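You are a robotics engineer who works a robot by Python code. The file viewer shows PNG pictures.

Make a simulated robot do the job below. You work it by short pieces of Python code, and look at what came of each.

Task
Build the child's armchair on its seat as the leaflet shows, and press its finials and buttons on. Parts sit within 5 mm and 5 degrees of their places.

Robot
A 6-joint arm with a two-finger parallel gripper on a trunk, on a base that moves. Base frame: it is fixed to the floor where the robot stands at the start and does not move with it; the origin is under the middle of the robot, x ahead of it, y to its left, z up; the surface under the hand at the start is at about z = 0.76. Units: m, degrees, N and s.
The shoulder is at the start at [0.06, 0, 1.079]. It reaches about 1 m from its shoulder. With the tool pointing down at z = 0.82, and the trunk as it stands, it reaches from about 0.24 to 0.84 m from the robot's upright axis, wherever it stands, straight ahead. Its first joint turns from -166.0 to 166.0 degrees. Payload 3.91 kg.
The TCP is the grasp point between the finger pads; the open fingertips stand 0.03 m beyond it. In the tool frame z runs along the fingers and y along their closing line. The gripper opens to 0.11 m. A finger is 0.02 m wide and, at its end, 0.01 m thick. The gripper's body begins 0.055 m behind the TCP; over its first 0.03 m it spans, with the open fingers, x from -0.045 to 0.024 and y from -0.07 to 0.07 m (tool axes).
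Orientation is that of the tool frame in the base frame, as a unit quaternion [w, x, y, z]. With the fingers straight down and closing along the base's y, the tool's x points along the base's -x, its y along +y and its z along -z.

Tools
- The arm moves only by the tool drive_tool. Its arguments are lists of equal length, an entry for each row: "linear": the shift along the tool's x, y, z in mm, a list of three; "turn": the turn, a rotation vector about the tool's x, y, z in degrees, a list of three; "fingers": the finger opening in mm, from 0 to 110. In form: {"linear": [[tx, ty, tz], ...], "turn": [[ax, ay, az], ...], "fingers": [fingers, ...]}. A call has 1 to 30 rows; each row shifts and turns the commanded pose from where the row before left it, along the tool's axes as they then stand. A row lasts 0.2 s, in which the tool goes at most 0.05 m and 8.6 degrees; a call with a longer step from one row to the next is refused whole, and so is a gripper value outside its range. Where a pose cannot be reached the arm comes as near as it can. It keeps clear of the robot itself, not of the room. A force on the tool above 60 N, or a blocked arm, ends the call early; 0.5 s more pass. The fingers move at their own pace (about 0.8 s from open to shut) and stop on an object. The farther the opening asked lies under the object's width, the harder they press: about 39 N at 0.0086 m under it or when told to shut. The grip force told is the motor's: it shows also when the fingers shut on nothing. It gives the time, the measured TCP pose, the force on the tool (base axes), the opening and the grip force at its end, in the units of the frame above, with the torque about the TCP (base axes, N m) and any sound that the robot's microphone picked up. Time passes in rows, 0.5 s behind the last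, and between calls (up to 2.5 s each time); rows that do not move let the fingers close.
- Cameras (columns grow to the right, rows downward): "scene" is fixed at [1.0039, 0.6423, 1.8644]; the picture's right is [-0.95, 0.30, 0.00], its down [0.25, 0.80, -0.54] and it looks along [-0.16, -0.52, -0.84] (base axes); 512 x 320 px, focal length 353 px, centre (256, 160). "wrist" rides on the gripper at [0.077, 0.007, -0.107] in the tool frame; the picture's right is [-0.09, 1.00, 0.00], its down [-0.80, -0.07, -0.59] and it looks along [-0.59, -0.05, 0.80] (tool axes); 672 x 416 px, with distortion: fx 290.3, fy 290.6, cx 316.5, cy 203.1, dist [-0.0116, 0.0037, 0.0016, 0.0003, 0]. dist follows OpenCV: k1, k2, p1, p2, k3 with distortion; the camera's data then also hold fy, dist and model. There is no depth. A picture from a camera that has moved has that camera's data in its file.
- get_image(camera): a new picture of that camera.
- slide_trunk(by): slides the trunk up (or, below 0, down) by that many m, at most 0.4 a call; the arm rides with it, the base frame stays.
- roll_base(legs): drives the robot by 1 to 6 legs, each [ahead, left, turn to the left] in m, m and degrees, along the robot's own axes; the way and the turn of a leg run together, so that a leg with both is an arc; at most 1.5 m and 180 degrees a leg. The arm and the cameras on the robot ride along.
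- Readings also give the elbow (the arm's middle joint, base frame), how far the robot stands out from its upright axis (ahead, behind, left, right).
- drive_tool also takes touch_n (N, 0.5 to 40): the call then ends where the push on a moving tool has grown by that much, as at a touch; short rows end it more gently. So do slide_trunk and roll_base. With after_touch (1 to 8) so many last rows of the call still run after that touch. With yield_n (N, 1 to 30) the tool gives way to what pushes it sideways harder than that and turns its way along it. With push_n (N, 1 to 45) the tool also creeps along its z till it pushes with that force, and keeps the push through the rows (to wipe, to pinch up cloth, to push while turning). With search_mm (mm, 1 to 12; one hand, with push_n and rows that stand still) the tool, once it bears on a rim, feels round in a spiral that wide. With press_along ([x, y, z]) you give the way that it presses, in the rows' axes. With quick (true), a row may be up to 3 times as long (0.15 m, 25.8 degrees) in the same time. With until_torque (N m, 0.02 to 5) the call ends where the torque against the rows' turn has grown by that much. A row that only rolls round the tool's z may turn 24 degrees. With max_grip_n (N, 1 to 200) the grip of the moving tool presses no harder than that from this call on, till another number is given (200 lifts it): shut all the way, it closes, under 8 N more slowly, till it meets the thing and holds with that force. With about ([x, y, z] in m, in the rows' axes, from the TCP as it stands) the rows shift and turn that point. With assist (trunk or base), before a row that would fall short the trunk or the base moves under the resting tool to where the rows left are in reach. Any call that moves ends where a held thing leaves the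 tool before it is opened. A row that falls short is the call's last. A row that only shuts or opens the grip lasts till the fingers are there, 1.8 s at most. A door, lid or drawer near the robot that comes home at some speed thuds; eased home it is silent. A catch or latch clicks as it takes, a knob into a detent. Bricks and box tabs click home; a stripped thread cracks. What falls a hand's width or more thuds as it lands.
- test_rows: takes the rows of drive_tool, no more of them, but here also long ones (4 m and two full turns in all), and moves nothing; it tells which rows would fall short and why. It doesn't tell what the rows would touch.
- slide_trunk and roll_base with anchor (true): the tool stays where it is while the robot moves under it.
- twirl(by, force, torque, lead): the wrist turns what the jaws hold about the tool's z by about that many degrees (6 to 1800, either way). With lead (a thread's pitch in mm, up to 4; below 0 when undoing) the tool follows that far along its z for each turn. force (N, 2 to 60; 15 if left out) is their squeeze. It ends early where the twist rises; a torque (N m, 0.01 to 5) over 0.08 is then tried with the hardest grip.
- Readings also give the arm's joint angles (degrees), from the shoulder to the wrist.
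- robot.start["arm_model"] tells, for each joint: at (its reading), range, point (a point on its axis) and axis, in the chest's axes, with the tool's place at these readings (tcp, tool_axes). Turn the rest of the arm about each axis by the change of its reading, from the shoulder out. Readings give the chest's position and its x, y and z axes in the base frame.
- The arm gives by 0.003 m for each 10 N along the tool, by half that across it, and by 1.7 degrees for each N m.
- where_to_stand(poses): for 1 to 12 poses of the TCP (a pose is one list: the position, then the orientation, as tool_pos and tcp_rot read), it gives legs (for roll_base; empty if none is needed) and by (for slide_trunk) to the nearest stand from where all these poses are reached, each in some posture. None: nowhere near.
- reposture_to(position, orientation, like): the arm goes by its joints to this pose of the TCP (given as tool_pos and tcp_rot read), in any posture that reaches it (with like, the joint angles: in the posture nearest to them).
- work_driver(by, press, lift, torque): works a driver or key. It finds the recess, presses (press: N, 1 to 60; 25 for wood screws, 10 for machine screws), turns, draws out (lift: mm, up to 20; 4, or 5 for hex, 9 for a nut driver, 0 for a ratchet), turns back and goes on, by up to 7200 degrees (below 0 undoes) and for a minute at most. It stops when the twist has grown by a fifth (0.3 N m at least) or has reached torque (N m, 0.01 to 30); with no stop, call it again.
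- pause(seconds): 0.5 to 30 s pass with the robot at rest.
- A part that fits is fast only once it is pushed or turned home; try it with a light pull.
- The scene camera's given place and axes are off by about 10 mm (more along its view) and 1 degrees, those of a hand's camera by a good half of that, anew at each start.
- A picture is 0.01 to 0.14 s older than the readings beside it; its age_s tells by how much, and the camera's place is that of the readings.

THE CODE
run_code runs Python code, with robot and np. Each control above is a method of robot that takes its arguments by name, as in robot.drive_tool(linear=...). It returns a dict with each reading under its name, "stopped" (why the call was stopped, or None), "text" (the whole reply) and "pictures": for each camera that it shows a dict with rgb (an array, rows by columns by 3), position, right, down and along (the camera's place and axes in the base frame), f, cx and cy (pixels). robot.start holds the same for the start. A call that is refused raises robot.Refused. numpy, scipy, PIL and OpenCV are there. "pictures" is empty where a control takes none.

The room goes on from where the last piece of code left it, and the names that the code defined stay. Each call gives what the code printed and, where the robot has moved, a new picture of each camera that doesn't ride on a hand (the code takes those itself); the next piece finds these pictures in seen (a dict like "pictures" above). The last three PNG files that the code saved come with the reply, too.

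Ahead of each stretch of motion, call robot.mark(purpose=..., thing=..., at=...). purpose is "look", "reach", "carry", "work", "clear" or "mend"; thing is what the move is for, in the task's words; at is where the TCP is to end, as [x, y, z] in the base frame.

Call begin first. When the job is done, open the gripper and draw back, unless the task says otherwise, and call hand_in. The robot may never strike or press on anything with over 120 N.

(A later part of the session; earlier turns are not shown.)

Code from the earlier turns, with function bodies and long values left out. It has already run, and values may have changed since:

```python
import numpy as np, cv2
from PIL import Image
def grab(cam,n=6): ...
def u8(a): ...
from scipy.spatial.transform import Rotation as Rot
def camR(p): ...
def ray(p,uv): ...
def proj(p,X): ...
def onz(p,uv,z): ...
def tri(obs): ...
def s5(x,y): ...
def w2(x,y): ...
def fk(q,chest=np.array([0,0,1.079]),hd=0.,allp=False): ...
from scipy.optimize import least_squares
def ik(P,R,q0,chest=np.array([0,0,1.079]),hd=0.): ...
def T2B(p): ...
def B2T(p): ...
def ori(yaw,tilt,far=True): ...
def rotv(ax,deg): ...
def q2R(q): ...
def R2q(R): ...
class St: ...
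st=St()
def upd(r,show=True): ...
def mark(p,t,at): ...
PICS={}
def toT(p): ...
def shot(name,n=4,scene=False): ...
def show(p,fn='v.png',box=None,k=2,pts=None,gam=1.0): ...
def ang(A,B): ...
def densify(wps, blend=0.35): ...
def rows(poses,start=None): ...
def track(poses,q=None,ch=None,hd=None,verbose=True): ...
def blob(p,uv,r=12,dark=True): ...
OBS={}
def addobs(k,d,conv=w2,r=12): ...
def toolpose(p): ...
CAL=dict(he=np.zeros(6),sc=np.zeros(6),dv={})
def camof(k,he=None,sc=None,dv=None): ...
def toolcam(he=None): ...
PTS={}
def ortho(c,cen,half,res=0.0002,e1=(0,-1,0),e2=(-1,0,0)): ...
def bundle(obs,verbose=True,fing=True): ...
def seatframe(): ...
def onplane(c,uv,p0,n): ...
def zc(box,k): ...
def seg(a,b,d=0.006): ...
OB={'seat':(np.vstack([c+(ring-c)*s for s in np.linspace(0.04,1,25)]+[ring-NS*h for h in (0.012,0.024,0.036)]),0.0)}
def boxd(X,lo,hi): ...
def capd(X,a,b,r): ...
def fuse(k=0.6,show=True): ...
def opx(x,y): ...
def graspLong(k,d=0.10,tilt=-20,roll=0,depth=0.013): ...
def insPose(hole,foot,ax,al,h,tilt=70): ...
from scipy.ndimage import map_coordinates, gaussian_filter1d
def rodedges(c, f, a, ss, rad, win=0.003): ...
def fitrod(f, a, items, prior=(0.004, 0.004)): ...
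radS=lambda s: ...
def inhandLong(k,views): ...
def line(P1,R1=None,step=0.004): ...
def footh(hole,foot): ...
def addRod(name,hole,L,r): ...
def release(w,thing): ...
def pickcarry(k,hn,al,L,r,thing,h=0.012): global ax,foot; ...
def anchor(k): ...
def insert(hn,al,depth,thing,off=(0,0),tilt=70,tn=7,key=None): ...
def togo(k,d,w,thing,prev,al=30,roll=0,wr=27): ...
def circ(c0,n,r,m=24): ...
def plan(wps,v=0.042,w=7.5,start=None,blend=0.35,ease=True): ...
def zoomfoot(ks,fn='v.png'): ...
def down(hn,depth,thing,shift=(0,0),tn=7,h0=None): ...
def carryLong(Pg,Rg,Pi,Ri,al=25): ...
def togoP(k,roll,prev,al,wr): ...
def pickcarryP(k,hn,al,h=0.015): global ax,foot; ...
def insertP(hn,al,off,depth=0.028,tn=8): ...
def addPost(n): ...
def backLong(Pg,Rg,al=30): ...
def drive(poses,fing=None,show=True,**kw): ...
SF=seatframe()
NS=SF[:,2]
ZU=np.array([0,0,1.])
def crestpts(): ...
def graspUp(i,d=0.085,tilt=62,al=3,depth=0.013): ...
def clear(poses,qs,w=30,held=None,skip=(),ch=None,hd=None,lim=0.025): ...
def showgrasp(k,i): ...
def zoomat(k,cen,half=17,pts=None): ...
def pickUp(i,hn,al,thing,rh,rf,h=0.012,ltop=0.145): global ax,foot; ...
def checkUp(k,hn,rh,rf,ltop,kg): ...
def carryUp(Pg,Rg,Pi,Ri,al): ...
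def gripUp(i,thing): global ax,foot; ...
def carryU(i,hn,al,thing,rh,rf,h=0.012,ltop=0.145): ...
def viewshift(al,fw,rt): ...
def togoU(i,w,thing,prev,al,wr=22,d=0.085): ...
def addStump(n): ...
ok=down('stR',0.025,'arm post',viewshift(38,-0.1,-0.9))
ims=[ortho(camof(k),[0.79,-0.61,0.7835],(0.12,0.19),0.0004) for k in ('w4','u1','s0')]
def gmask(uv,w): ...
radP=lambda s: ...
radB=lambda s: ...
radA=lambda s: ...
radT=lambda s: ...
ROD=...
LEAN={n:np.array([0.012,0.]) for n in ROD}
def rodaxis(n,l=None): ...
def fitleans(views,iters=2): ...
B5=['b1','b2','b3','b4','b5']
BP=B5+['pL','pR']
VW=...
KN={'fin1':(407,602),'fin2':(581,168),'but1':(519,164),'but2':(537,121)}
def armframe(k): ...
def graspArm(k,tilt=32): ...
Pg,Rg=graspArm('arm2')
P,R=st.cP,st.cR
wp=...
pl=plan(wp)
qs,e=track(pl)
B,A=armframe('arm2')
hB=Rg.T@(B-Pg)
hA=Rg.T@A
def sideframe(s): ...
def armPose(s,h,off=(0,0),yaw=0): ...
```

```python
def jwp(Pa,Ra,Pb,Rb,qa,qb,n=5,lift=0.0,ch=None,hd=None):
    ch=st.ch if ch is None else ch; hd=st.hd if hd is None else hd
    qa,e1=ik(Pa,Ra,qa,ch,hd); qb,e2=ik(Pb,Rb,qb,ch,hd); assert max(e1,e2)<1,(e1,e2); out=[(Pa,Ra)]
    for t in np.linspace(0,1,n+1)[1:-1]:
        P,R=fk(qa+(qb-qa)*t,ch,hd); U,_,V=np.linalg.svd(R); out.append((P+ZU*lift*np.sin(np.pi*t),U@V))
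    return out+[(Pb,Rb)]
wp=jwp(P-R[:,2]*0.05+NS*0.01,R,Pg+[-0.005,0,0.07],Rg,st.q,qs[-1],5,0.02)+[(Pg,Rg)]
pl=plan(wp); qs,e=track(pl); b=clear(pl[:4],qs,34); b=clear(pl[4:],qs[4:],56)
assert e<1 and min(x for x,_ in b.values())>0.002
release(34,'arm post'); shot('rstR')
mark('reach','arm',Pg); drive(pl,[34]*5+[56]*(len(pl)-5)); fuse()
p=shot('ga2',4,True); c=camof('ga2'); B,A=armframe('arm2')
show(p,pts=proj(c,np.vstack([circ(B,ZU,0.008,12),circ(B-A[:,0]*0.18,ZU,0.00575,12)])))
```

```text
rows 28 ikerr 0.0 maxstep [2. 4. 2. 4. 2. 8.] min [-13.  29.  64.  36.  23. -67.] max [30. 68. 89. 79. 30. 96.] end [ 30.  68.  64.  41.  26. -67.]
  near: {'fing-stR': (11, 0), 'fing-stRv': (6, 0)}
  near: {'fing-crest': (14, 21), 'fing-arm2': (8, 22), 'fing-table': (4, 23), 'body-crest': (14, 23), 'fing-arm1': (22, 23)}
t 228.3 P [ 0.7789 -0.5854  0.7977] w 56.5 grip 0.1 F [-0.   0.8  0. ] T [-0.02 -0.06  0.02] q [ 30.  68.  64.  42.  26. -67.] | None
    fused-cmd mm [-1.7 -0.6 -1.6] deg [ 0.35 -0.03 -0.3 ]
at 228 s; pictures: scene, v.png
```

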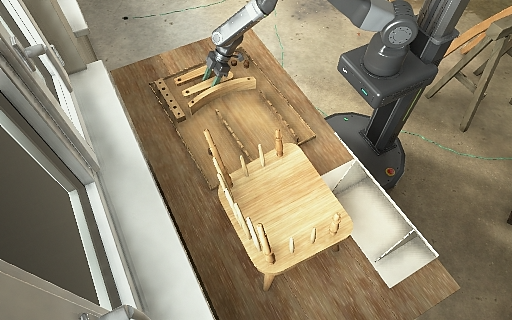

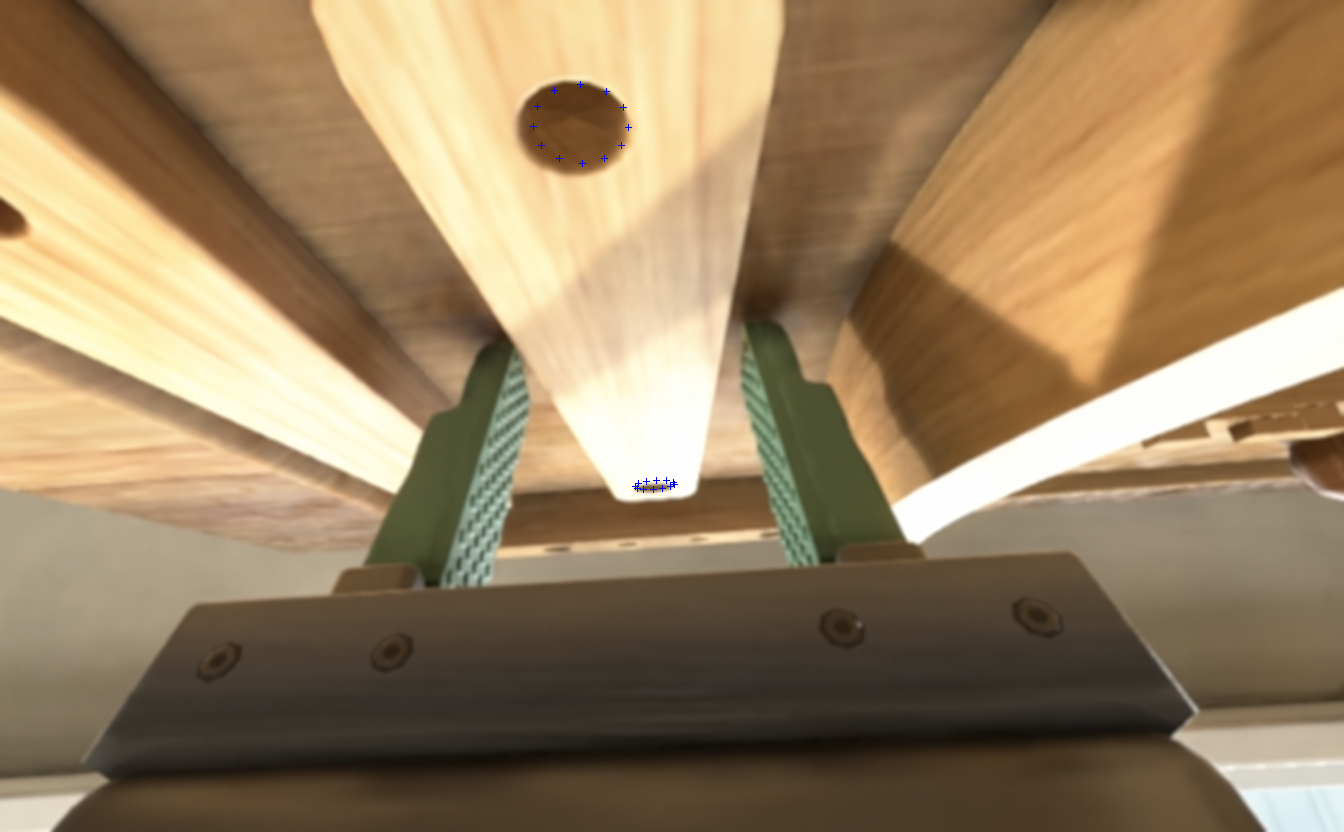

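```python
mark('reach','arm',st.cP); drive([(st.cP,st.cR)],0); p=shot('ga2c',6)
def holecontour(p,c,X,n,r,m=48,win=0.3):
    # radial edge search round a predicted circle
    out=[]
    for e in circ(np.zeros(3),n,1.0,m):
        t=np.linspace(r*(1-win),r*(1+win),61); uv=proj(c,X+t[:,None]*e)
        if uv.min()<1: continue
        pr=map_coordinates(p['rgb'][...,1],[uv[:,1],uv[:,0]],order=1); lo,hi=pr[:6].mean(),pr[-6:].mean()
        if hi-lo<15: continue
        i=np.argmax(pr>(lo+hi)/2); out.append(uv[i])
    return np.array(out)
def armmeas(k,Bt,At):
    p=PICS[k]; tc=toolcam(); tc['rgb']=p['rgb']
    Ft=Bt-At[:,0]*0.18
    cF,cs=blob(p,proj(tc,Ft)[0],40); X=onplane(tc,cF,Bt,At[:,2])
    cs=holecontour(p,tc,X,At[:,2],0.0065)
    Y=np.array([onplane(tc,u,Bt,At[:,2]) for u in cs]); y=(Y-Bt)@At
    s=least_squares(lambda x:np.linalg.norm(y[:,:2]-x[:2],axis=1)-x[2],[-0.18,0,0.0065],loss='soft_l1',f_scale=0.0002,x_scale=0.001)
    cB,_=blob(p,proj(tc,Bt)[0],14); yb=(onplane(tc,cB,Bt,At[:,2])-Bt)@At
    print(k,'front',(s.x*1000).round(2),'rear',(yb[:2]*1000).round(2),'px',cF.round(2),cB.round(2)); return s.x,yb,cs,cB
for k in ('ga2','ga2c'):
    c=camof(k); hB=c['TR'].T@(B-c['TP']); hA=c['TR'].T@A; armmeas(k,hB,hA)
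tc=toolcam(); tc['rgb']=PICS['ga2c']['rgb']
Image.fromarray(u8(ortho(tc,hB-hA[:,0]*0.095,(0.13,0.035),0.00016,e1=hA[:,0],e2=-hA[:,1]))).save('h.png')
```

```text
t 229.5 P [ 0.7794 -0.5857  0.7978] w 40.4 grip 38.9 F [ 0.5 -0.4  1. ] T [ 0.04 -0.08  0.04] q [ 30.  68.  64.  42.  26. -67.] | None
ga2 front [-179.42   -1.07    6.83] rear [ 4.37 -0.92] px [285.72  63.36] [326.15 243.47]
ga2c front [-179.     -1.8     6.85] rear [ 4.78 -1.03] px [285.68  61.69] [325.55 243.34]
at 230 s; pictures: scene, h.png
```

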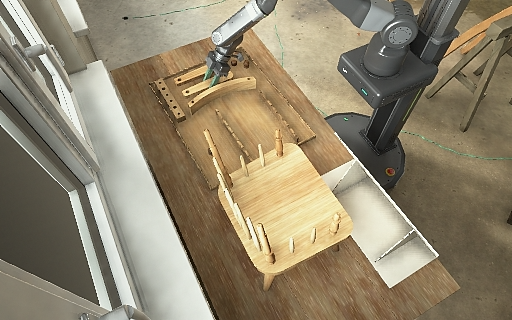

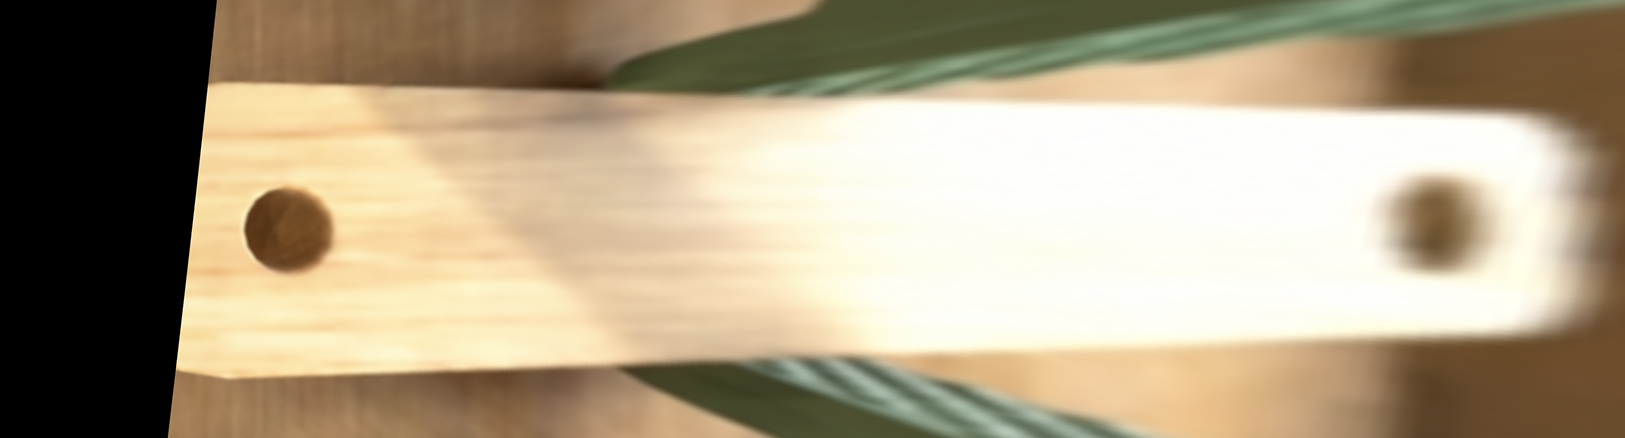

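```python
def fitarm(k,hB0,hA0,pr=0.0026,rF=None,useRear=True):
    _,_,cs,cB=armmeas(k,hB0,hA0); tc=toolcam()
    def un(x): return hB0+hA0@x[:3],hA0@Rot.from_rotvec(x[3:6]).as_matrix()
    def res(x):
        Bt,At=un(x); y=(np.array([onplane(tc,u,Bt,At[:,2]) for u in cs])-Bt)@At
        return np.r_[(np.linalg.norm(y[:,:2]-[-0.18,0],axis=1)-x[6])/0.0003,(proj(tc,Bt)[0]-cB)/(0.2 if useRear else 1e3),x[:3]/0.004,x[3]/0.004,x[4]/pr,x[5]/0.02,(x[6]-(rF or 0.0067))/(0.00002 if rF else 0.001)]
    s=least_squares(res,np.r_[np.zeros(6),0.0067],x_scale=0.001); print('  d',(s.x[:3]*1000).round(2),np.degrees(s.x[3:6]).round(2),'rF',round(s.x[6]*1000,3)); return un(s.x)+(s.x[6],)
hB,hA,RF=fitarm('ga2c',hB,hA); print(hB,hA[:,2])
OB.pop('arm2')
def heldArm(): return [(hB+hA@np.array([0.01,s*0.009,-0.008]),hB+hA@np.array([-0.2,s*0.014,-0.008]),0.0085) for s in (-1,1)]
fuse(); P,R=st.cP,st.cR
Pe,Re=armPose('L',0.306,(6,-29))
Pm=np.array([0.775,-0.30,1.17]); Rm=Re
pl=plan([(P+ZU*0.07,R),(Pm,Rm)]); qs,e=track(pl); clear(pl,qs,40,heldArm())
mark('carry','arm',Pe); drive(pl,0)
r=upd(robot.roll_base(legs=[[0,0.175,0]]),False); r=upd(robot.slide_trunk(by=0.04)); print(st.ch,st.hd)
shot('ca2',4); anchor('ca2'); fitarm('ca2',hB,hA,0.05,RF)
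pl=plan([(np.array([0.80,0.03,Pe[2]]),Re),(Pe,Re)]); qs,e=track(pl); b=clear(pl,qs,40,heldArm())
assert e<1 and min([x for x,_ in b.values()]+[1])>0.002
drive(pl,0); fuse()
p=shot('tL0',6,True); c=camof('tL0'); cs=camof('tL0_s')
f,a=rodaxis('pL'); top=PTS['pL']+NS*0.298; Bw=c['TP']+c['TR']@hB
show(p,pts=proj(c,np.array([top,Bw]+[PTS[n]+NS*0.254 for n in B5])))
u=proj(cs,top)[0].round(); show(cs,'s1.png',box=(u[0]-40,u[1]-50,u[0]+50,u[1]+30),k=12,pts=proj(cs,np.array([top,Bw])))
```

```text
ga2c front [-179.     -1.8     6.85] rear [ 4.78 -1.03] px [285.68  61.69] [325.55 243.34]
  d [ 0.02 -0.88  1.16] [-0.05 -0.03  0.25] rF 6.723
[-0.085  -0.0002  0.0689] [-0.5297  0.0026 -0.8482]
    fused-cmd mm [-0.3 -0.7 -0.9] deg [-0.03 -0.    0.17]
rows 15 ikerr 0.0 maxstep [3. 5. 4. 5. 4. 8.] min [ -3.  27.  64.  -5.  26. -67.] max [30. 68. 81. 42. 50. 10.] end [-3. 27. 76. -5. 50. 10.]
  near: {'fing-table': (17, 0), 'held0-table': (17, 0), 'held1-table': (17, 0), 'fing-crest': (23, 0)}
t 231.5 P [ 0.7773 -0.4767  0.9818] w 0.0 grip 30.1 F [-0.3  0.5  1.3] T [-0.01 -0.01 -0.03] q [ 18.  45.  78.  18.  29. -32.] | stopped in row 8: the held thing left the tool; the commanded pose is now the measured one
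t 234.2 stop None P [ 0.7801 -0.301   1.0216] z [ 0.498 -0.003 -0.867] w 0.0 grip 30.5 F [-0.3 -0.1  0. ] T [ 0.01 -0.   -0.02] q [ 17.9  45.   78.2  18.   29.1 -31.6]
[ 0.1306 -0.0781  1.118 ] -0.05301422512394538
ca2 front [-41872.72  -2279.65  41773.18] rear [ 1.13 -6.53] px [290.34 100.66] [317.64 244.24]
  d [-8.03 -5.92  2.23] [-0.01  4.44 -2.28] rF 6.724
rows 19 ikerr 0.0 maxstep [4. 5. 8. 5. 5. 8.] min [-31.  29.  26. -16.  29. -32.] max [18. 52. 82. 18. 81. 35.] end [-31.  52.  26. -16.  81.  35.]
  near: {'held1-pL': (9, 18)}
t 239.1 P [0.8816 0.204  1.2838] w 0.0 grip 30.4 F [-0.3  0.5  0.2] T [-0.01 -0.01  0.01] q [-31.  51.  26. -15.  81.  35.] | None
    fused-cmd mm [ 0.1 -0.4  0.2] deg [ 0.03 -0.02  0.16]
at 239 s; pictures: scene, v.png, s1.png
```

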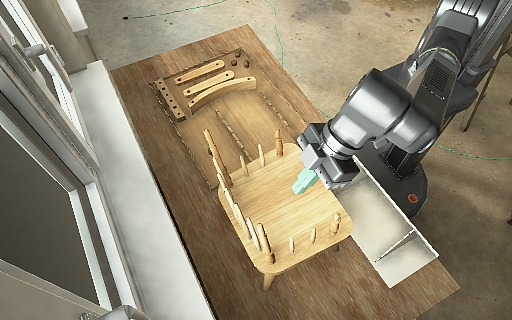

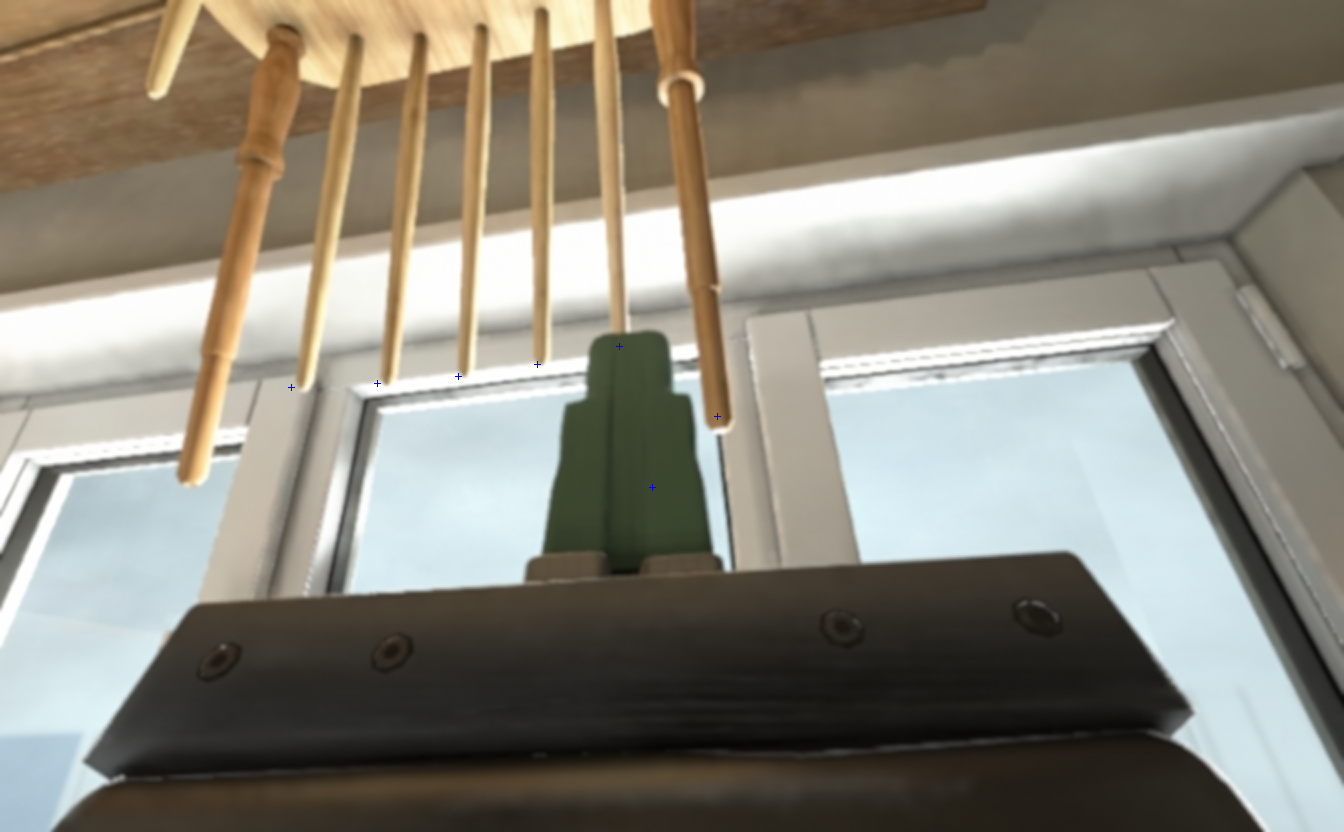

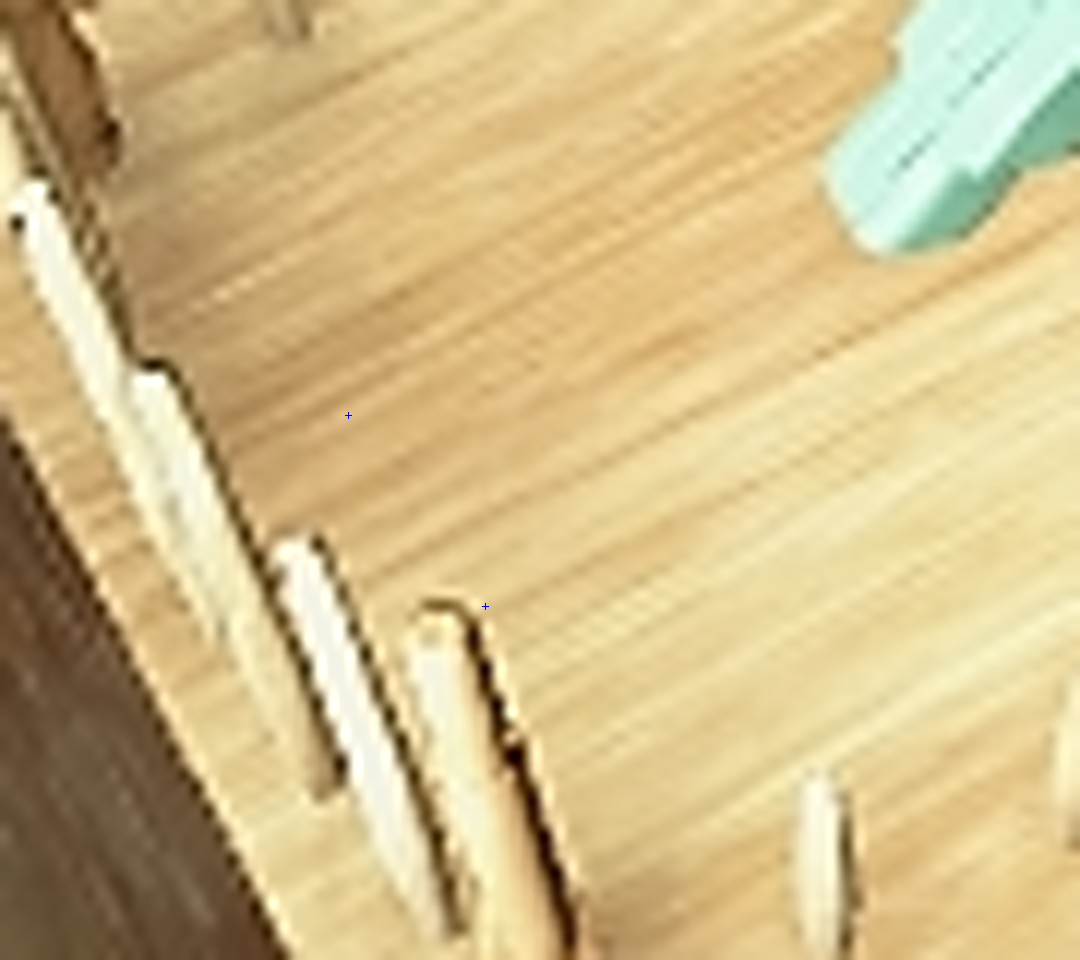

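```python
for r in st.log[-5:-3]: print(r['text'][:700]); print('--')
PICS['m_s']=toT(grab('scene',10))
ims=[ortho(camof(k),[0.77,-0.60,0.7835],(0.13,0.21),0.0005) for k in ('u1_s','m_s','ca2')]
Image.fromarray(u8(np.hstack(ims))).save('h.png')
show(PICS['ga2c'],'v.png',box=(200,120,450,300),k=6)
```

```text
clock: 229.5
tool_pos: [0.8768, -0.4262, 0.7978]
tcp_rot: [0.273, -0.115, 0.955, 0.034]
ft_force: [0.6, -0.3, 1.0]
mean force: [0.02, 0.29, 0.27]
wrist_torque: [0.05, -0.07, 0.04]
width: 0.0404
finger_force: 38.9
joint angles: [30.1, 68.4, 0.0, 63.7, 41.5, 26.0, -67.3]
elbow: [0.5934, -0.3364, 1.2812]
joints allow a turn about the tool's z of: [240.0, -100.0]
trunk travel left (down, up): [-0.494, 0.046]
robot x, y, heading: [0.1742, -0.2243, 10.9]
stands out: [0.678, 0.28, 0.28, 0.391]
chest position: [0.1758, -0.2243, 1.0787]
chest axes: [[0.9821, 0.1885, -0.0016], [-0.1885, 0.9821, 0.0012], [0.0018, -0.0009, 1.0]]
--
clock: 231.5
tool_pos: [0.854, -0.3196, 0.9818]
tcp_rot: [0.257, -0.092, 0.962, 0.022]
ft_force: [-0.4, 0.4, 1.3]
wrist_torque: [-0.01, -0.01, -0.03]
width: 0.0
finger_force: 30.1
joint angles: [17.9, 45.1, 0.0, 78.4, 18.1, 29.0, -31.6]
elbow: [0.4977, -0.2458, 1.4166]
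joints allow a turn about the tool's z of: [200.0, -140.0]
trunk travel left (down, up): [-0.494, 0.046]
robot x, y, heading: [0.1743, -0.2244, 10.9]
stands out: [0.674, 0.28, 0.28, 0.28]
chest position: [0.1757, -0.224, 1.0787]
chest axes: [[0.9821, 0.1885, -0.0015], [-0.1885, 0.9821, 0.0008], [0.0016, -0.0005, 1.0]]
stopped in row 8: the held thing left the tool; the commanded pose is now the measured one
--
at 239 s; pictures: h.png, v.png
```

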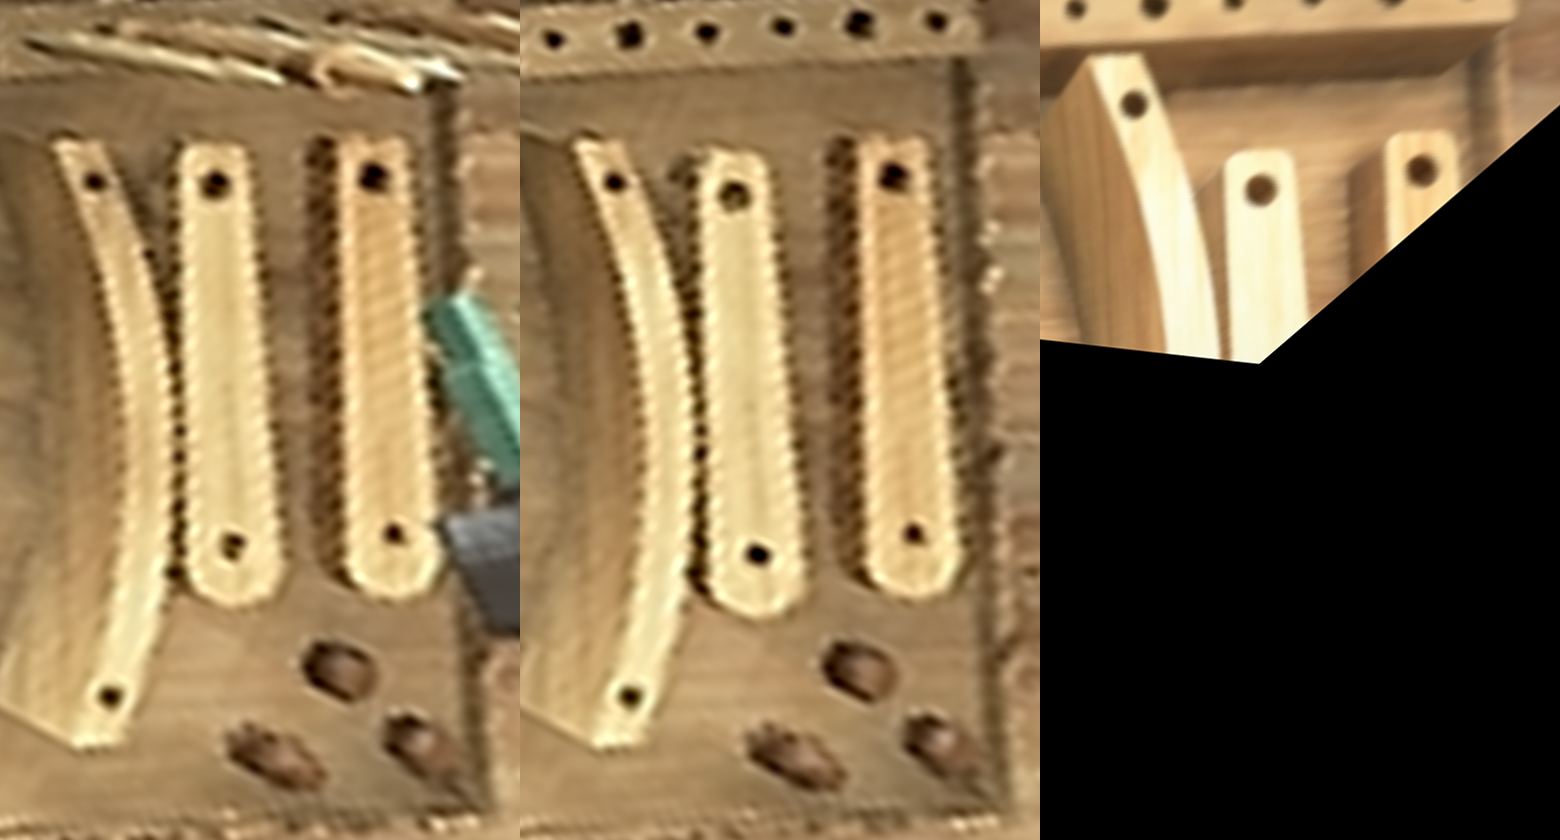

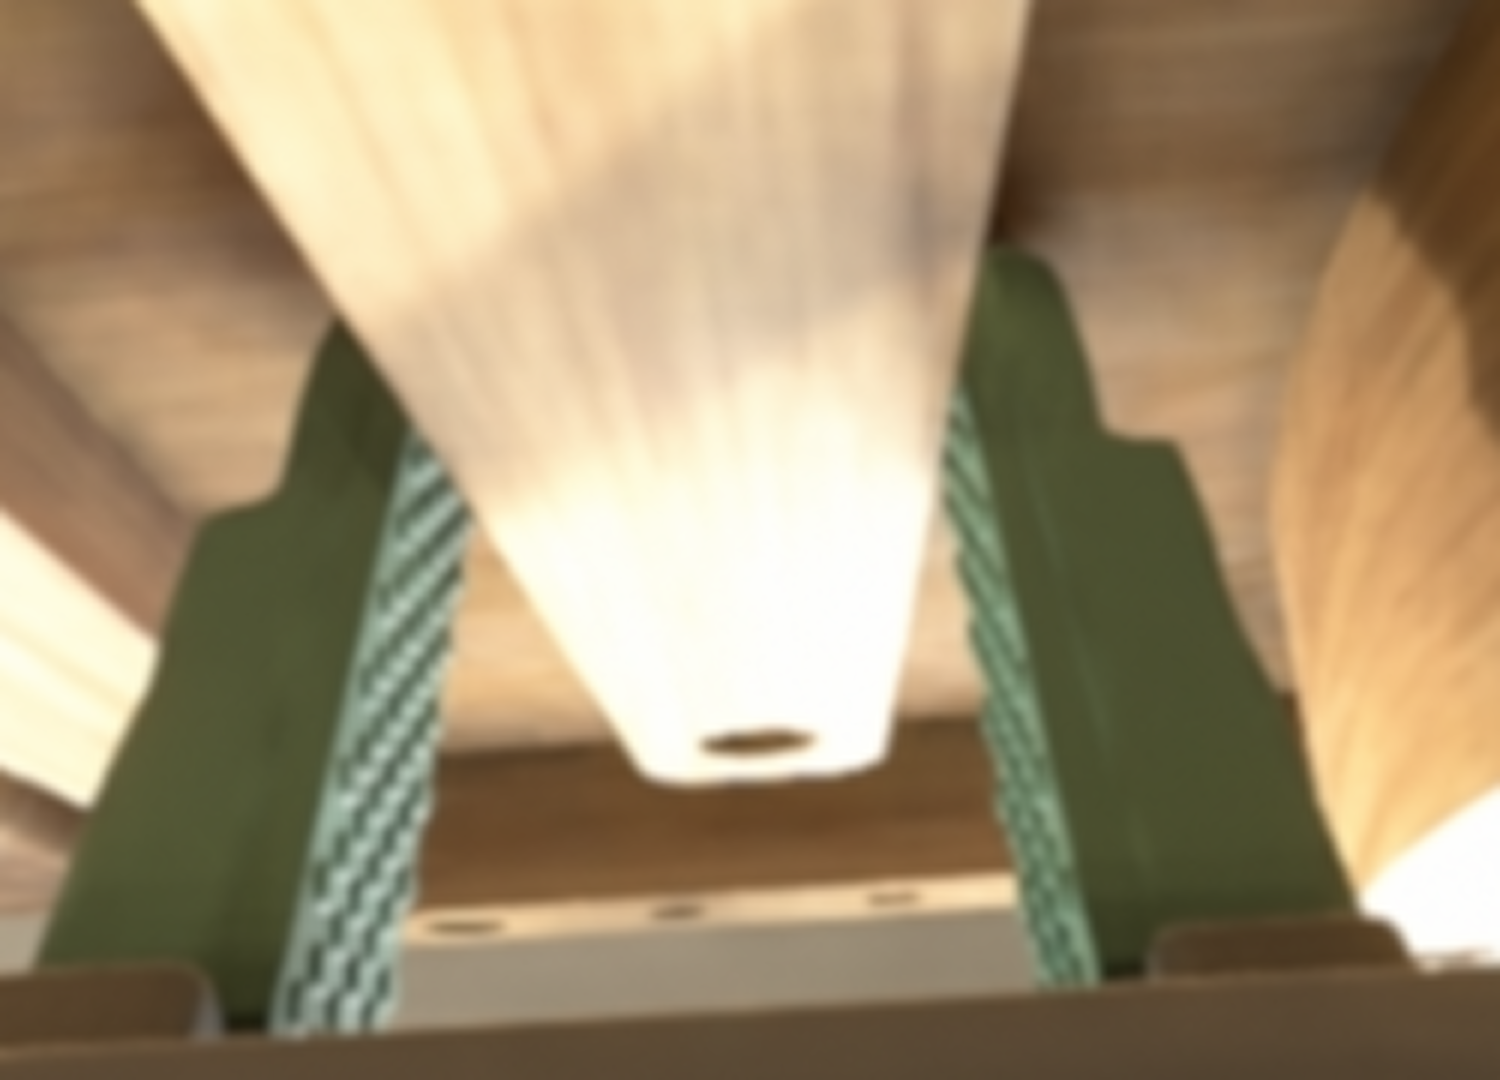

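```python
class Stop(Exception): pass
def go(poses,fing=None,**kw):
    r=drive(poses,fing,**kw)
    if r['stopped']: raise Stop(r['stopped'])
    return r
w0=camof('w0'); print('table edge',[onz(w0,w2(*u),0.76)[0].round(4) for u in ((0,296),(440,143),(850,12))])
ms=camof('m_s')
for n in ('arm2B','arm2F','arm1B','arm1F'):
    c,_=blob(PICS['m_s'],proj(ms,PTS[n]-[0.004*('2' in n),0,0])[0],4); X=onz(ms,c,0.7835); X0=onz(ms,OBS[('s0',n)],0.7835); print(n,((X-X0)*1000).round(1))
    if '2' in n: PTS[n]=np.r_[(PTS[n]+X-X0)[:2],0.7835]
c=camof('ca2'); print(onz(c,blob(PICS['ca2'],proj(c,PTS['arm2B'])[0],10)[0],0.7835),PTS['arm2B'],PTS['arm2F'])
VW['tL0']=BP+['aR2']; VW['rstR']=BP+['aL2','aL1','aR2','aR1','stL']
ROD['pL']=ROD['pR']=(radP,np.r_[np.arange(0.12,0.225,0.008),np.arange(0.245,0.29,0.008)])
LEAN['pL']=np.array([0.022,0]);LEAN['pR']=np.array([0.022,0])
fitleans(VW)
c=camof('tL0'); cs=camof('tL0_s')
tops_=lambda: np.array([rodaxis(n)[0]+rodaxis(n)[1]*h for n,h in [('pL',.298),('pR',.298),('pL',.233),('pR',.233)]+[(b,.254) for b in B5]+[(b,.121) for b in ('aL1','aL2','aR1','aR2')]+[(b,.139) for b in ('stL','stR')]])
show(c,'v.png',box=(60,0,400,260),k=5,pts=proj(c,tops_())); show(ms,'s1.png',box=(195,120,350,260),k=9,pts=proj(ms,tops_()))
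```

```text
table edge [np.float64(0.4561), np.float64(0.4528), np.float64(0.4555)]
arm2B [-5.2  1.1  0. ]
arm2F [-5.3 -0.9  0. ]
arm1B [-0.3  1.7  0. ]
arm1F [1.1 0.9 0. ]
[ 0.8849 -0.5802  0.7835] [ 0.8829 -0.5777  0.7835] [ 0.7027 -0.5883  0.7835]
aL1 lean mm/100mm [ 1.32 -0.06] sd [0.35 0.39] 44
aL2 lean mm/100mm [1.3  0.05] sd [0.33 0.23] 79
aR1 lean mm/100mm [ 1.51 -0.81] sd [1.89 0.85] 15
aR2 lean mm/100mm [1.3  0.08] sd [0.51 0.25] 63
b1 lean mm/100mm [2.14 0.36] sd [0.24 0.19] 85
b2 lean mm/100mm [ 1.48 -0.36] sd [0.17 0.18] 126
b3 lean mm/100mm [1.87 0.09] sd [0.19 0.25] 113
b4 lean mm/100mm [ 1.87 -0.06] sd [0.15 0.14] 122
b5 lean mm/100mm [ 1.67 -0.37] sd [0.21 0.11] 110
pL lean mm/100mm [2.56 0.12] sd [0.38 0.14] 38
pR lean mm/100mm [ 2.25 -0.58] sd [0.25 0.16] 28
stL lean mm/100mm [1.16 0.01] sd [1.31 1.99] 2
median res px 0.1746434674566756
at 239 s; pictures: v.png, s1.png
```

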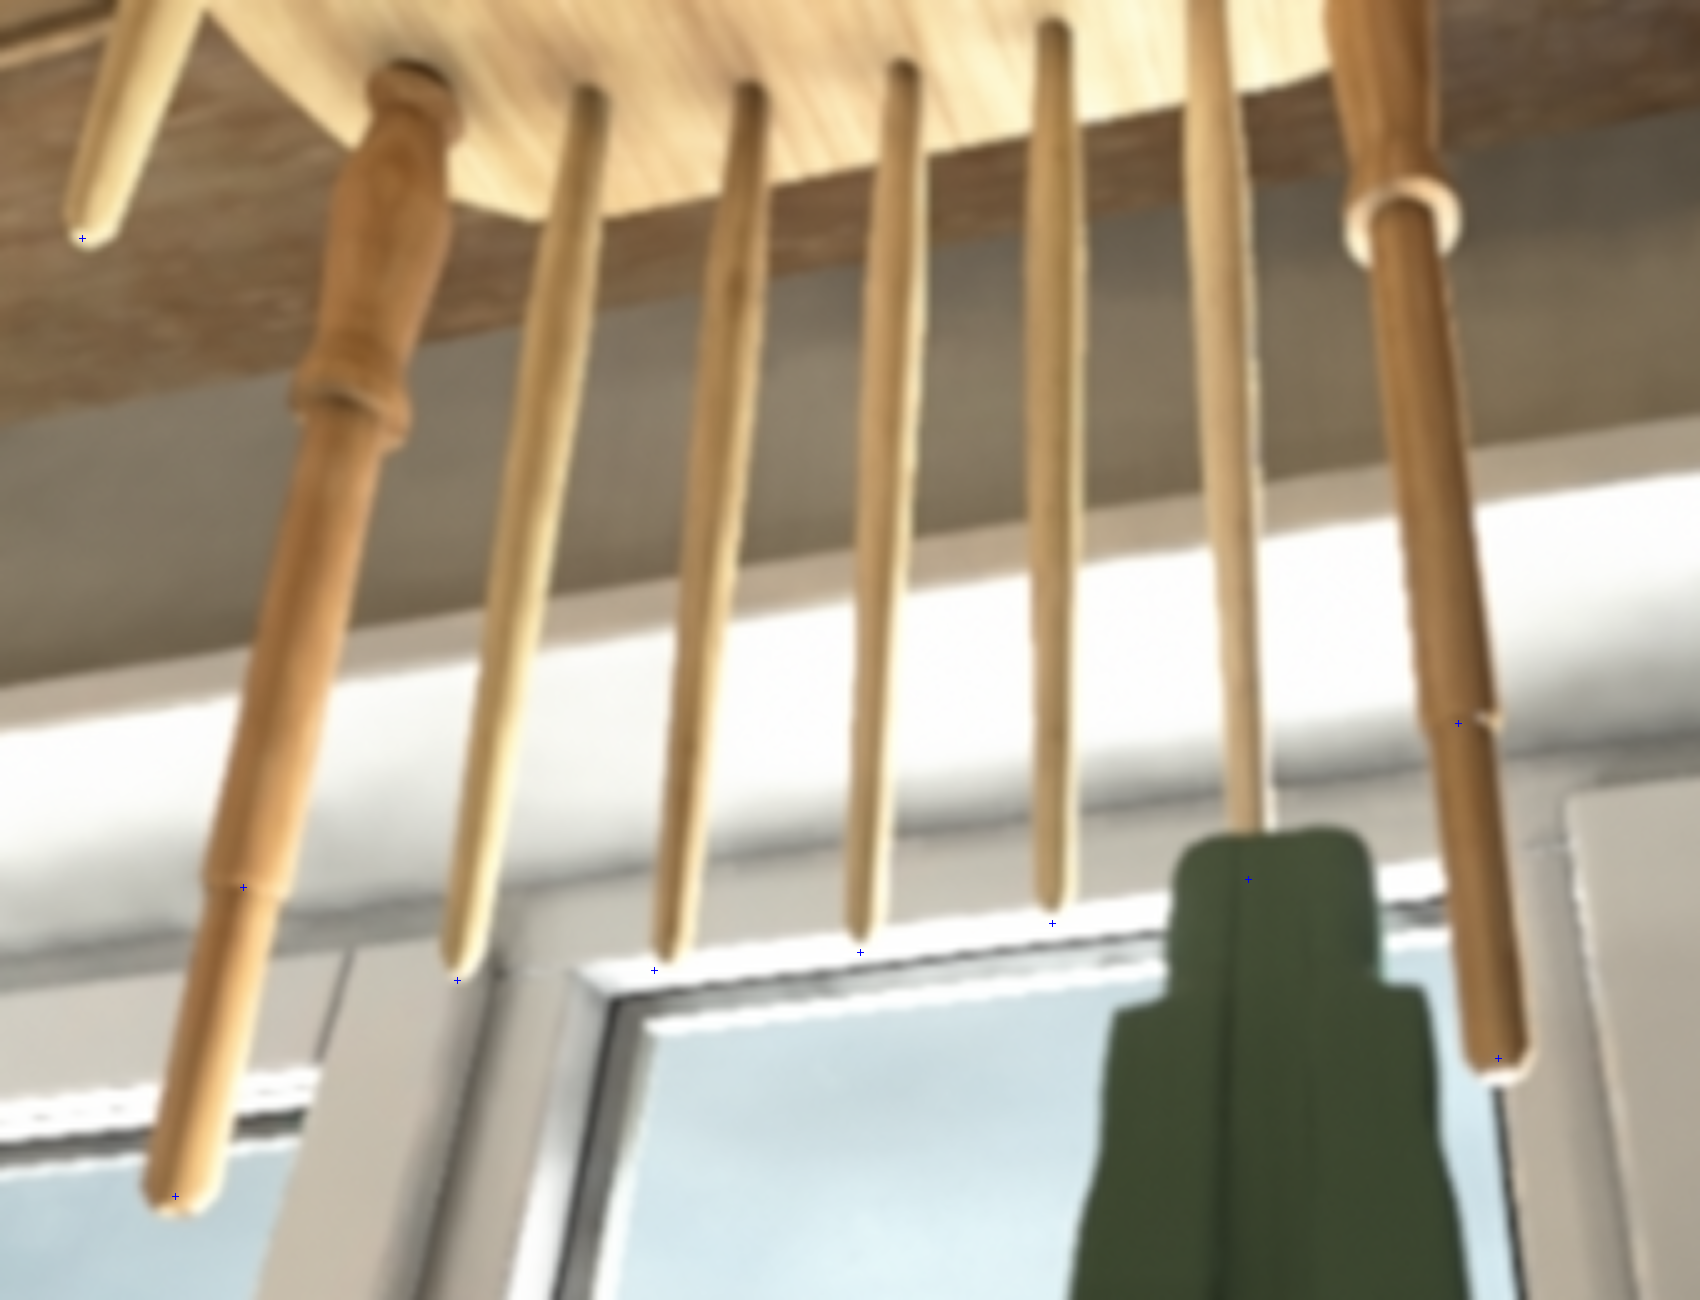

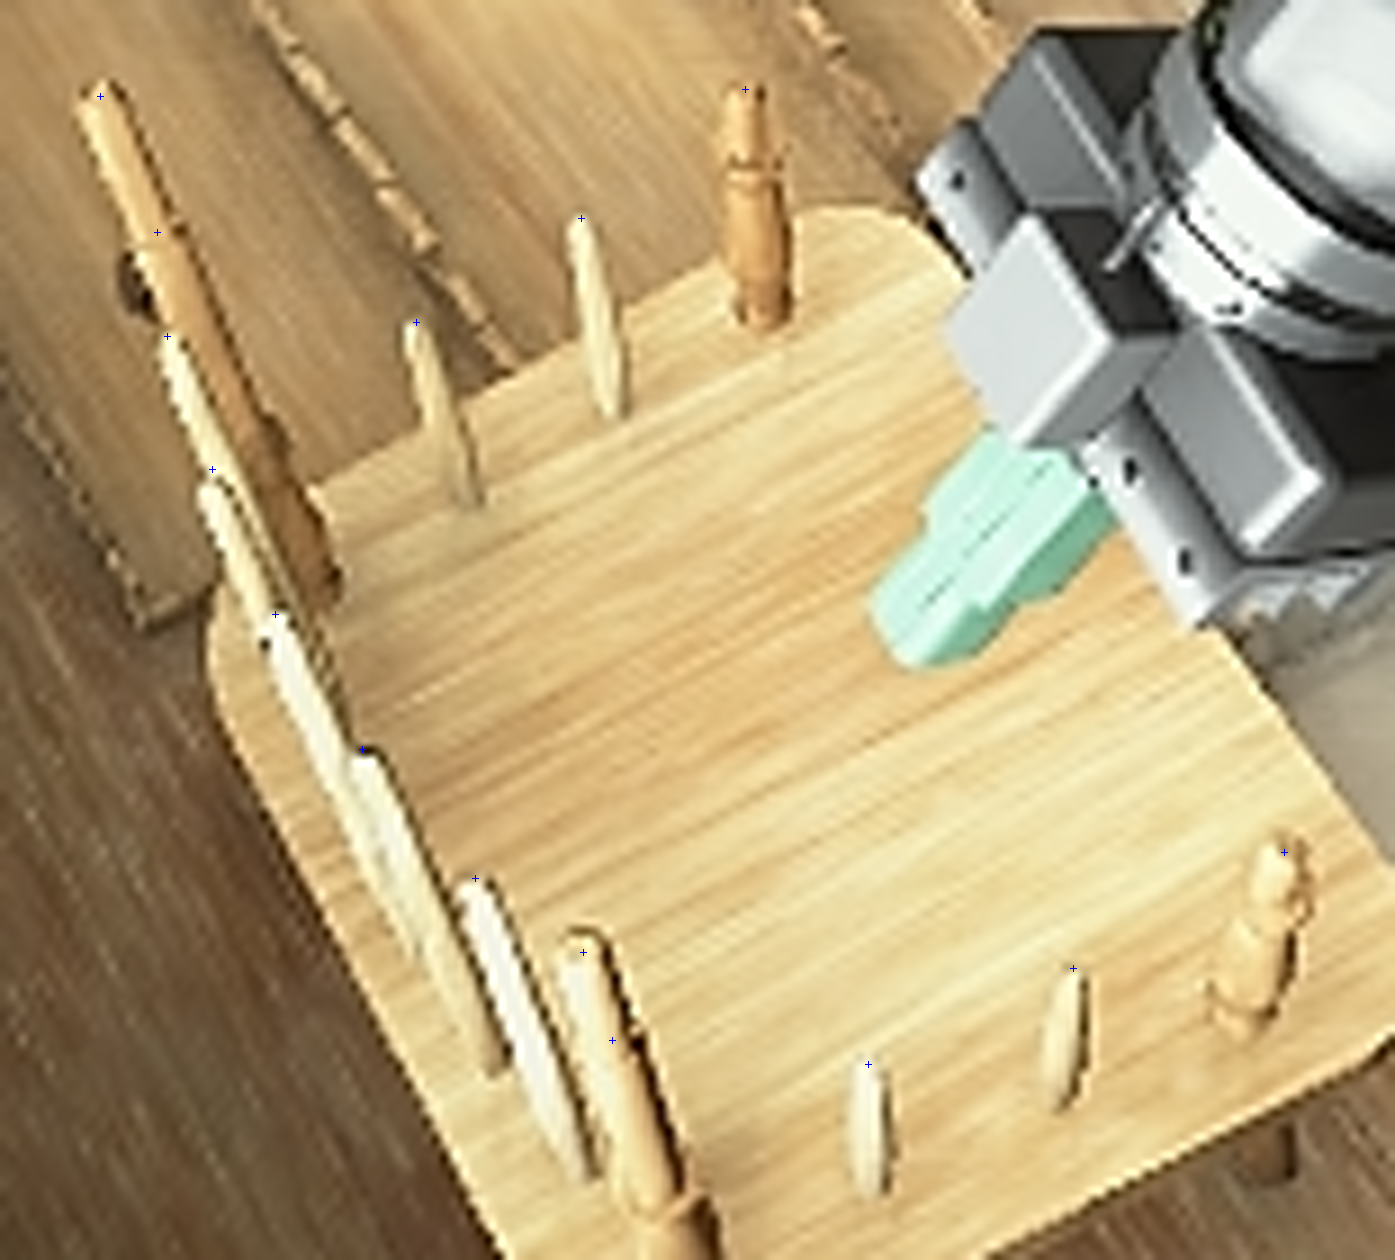

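```python
for n in ('pL','pR'): f,a=rodaxis(n); OB[n]=(seg(f,f+a*0.296),0.0075)
for n in B5: f,a=rodaxis(n); OB[n]=(seg(f,f+a*0.25),0.0055)
PTS['arm2B']=np.array([0.8835,-0.5785,0.7835]); PTS['arm2F']=np.array([0.7035,-0.5888,0.7835])
def graspArm(k,s=0.095,zt=0.7695):
    B,A=armframe(k); R=A@ori(0,0,False); P=B-A[:,0]*s; P[2]=zt+0.0285; return P,R
Pg,Rg=graspArm('arm2'); Pp=Pg+[-0.018,0,0.085]
mark('mend','arm',Pg)
r=upd(robot.roll_base(legs=[[0.022,0,0]]),False); print(r['stopped'],st.ch); shot('mb'); anchor('mb')
pl=plan([(np.array([0.80,0.08,1.25]),ori(0,22,False)),(np.array([0.75,-0.30,1.13]),ori(2,10,False)),(Pp+[-0.01,0.03,0.04],Rg),(Pp,Rg)]); qs,e=track(pl); b=clear(pl,qs,56,lim=0.05)
assert e<1 and min([x for x,_ in b.values()]+[1])>0.01
go(pl,56); fuse()
p=shot('pa2',6); c=camof('pa2')
for n in ('arm2B','arm2F'):
    cc,_=blob(p,proj(c,PTS[n])[0],16); print(n,onz(c,cc,0.7835),PTS[n])
show(p,pts=proj(c,np.array([PTS['arm2B'],PTS['arm2F'],PTS['crB'],PTS['arm1B'],PTS['arm1F']])))
```

```text
None [ 0.1539 -0.0751  1.1174]
rows 26 ikerr 0.0 maxstep [ 4.  6. 10.  2.  4.  5.] min [-31.  28.  24. -15.  61. -41.] max [37. 81. 75.  4. 81. 35.] end [ 37.  81.  24.  -0.  75. -41.]
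  near: {'fing-crest': (43, 25)}
t 246.7 P [ 0.7681 -0.5835  0.8834] w 56.2 grip 0.0 F [-0.3  0.5 -0.6] T [-0.02 -0.04  0.  ] q [ 37.  81.  25.   0.  74. -40.] | None
    fused-cmd mm [-2.3  0.5 -0. ] deg [ 0.13  0.11 -0.24]
arm2B [ 0.8827 -0.5791  0.7835] [ 0.8835 -0.5785  0.7835]
arm2F [ 0.702  -0.5903  0.7835] [ 0.7035 -0.5888  0.7835]
at 247 s; pictures: scene, v.png
```

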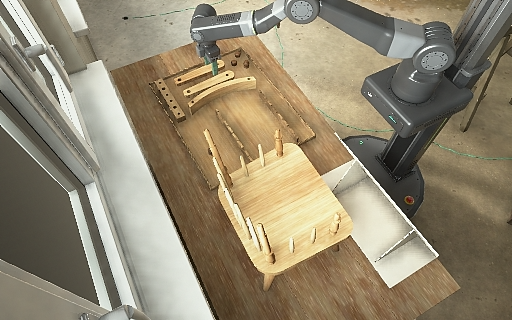

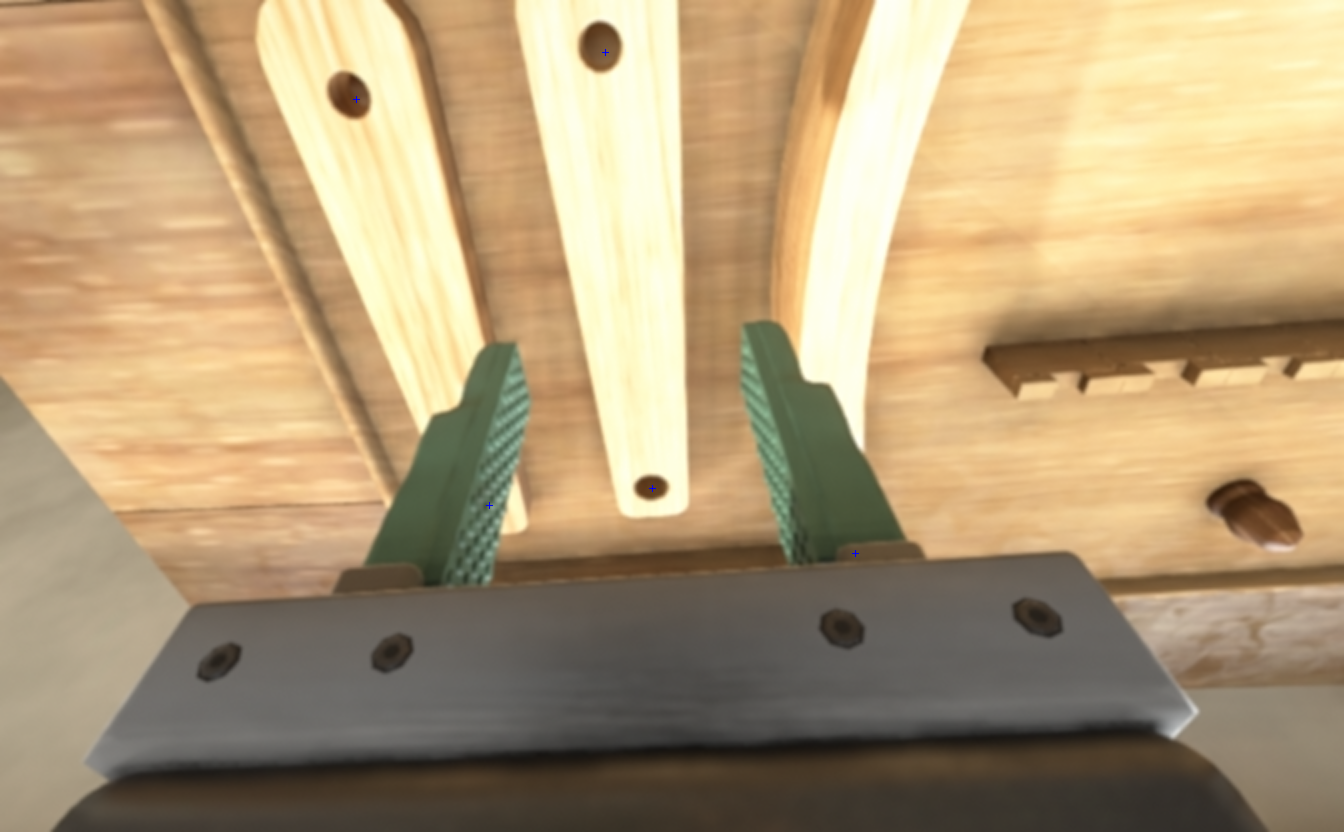

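```python
PTS['arm2B']=np.array([0.8829,-0.5789,0.7835]); PTS['arm2F']=np.array([0.7030,-0.5900,0.7835])
Pg,Rg=graspArm('arm2',zt=0.773); B,A=armframe('arm2')
pl=plan([(Pg+[0,0,0.03],Rg),(Pg,Rg)]); qs,e=track(pl); assert e<1
go(pl,56); fuse()
def touchdown(w,dist=0.012,back=0.001,tn=3):
    n=int(dist/0.002); lin=[[0,0,2.0]]*n+[[0,0,-back*1000]]
    r=upd(robot.drive_tool(linear=lin,turn=[[0,0,0]]*(n+1),fingers=[w]*(n+1),touch_n=tn,after_touch=1),False); print(r['stopped'],st.P,st.F.round(1))
    d=st.cR[:,2]; st.cP=st.cP+d*((st.P-st.cP)@d); return r
touchdown(56); fuse(); shot('ga2')
go([(st.cP,st.cR)],0); shot('ga2c')
go(plan([(st.cP+ZU*0.010,st.cR)],v=0.004,ease=False),0); shot('ga2l',4,True)
Image.fromarray(np.hstack([show(PICS[k],None,box=(170,0,470,300),k=2) for k in ('ga2','ga2c','ga2l')])).save('v.png')
```

```text
rows 6 ikerr 0.0 maxstep [0. 3. 4. 0. 1. 0.] min [ 36.  81.  14.  -0.  74. -40.] max [ 37.  92.  25.   0.  75. -40.] end [ 36.  92.  14.  -0.  74. -40.]
t 248.2 P [ 0.7873 -0.5856  0.8007] w 56.2 grip 0.1 F [ 0.6 -0.6 -0.4] T [-0.   -0.01  0.  ] q [ 36.  92.  14.   0.  74. -40.] | None
    fused-cmd mm [-1.2 -0.4 -0.2] deg [ 0.29  0.1  -0.1 ]
None [ 0.7878 -0.5847  0.7958] [-0.1 -0.1  0.4]
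    fused-cmd mm [-0.4  0.8  0.2] deg [ 0.11  0.08 -0.06]
t 251.5 P [ 0.7875 -0.5851  0.796 ] w 40.2 grip 39.2 F [-0.1 -0.2 -0.4] T [ 0.   -0.05  0.03] q [ 36.  92.  14.   0.  74. -40.] | None
t 252.4 P [ 0.7868 -0.5847  0.8081] w 40.2 grip 39.0 F [-0.3 -1.1  0.2] T [-0.01 -0.01 -0.01] q [ 36.  91.  15.  -0.  74. -40.] | None
at 252 s; pictures: scene, v.png
```

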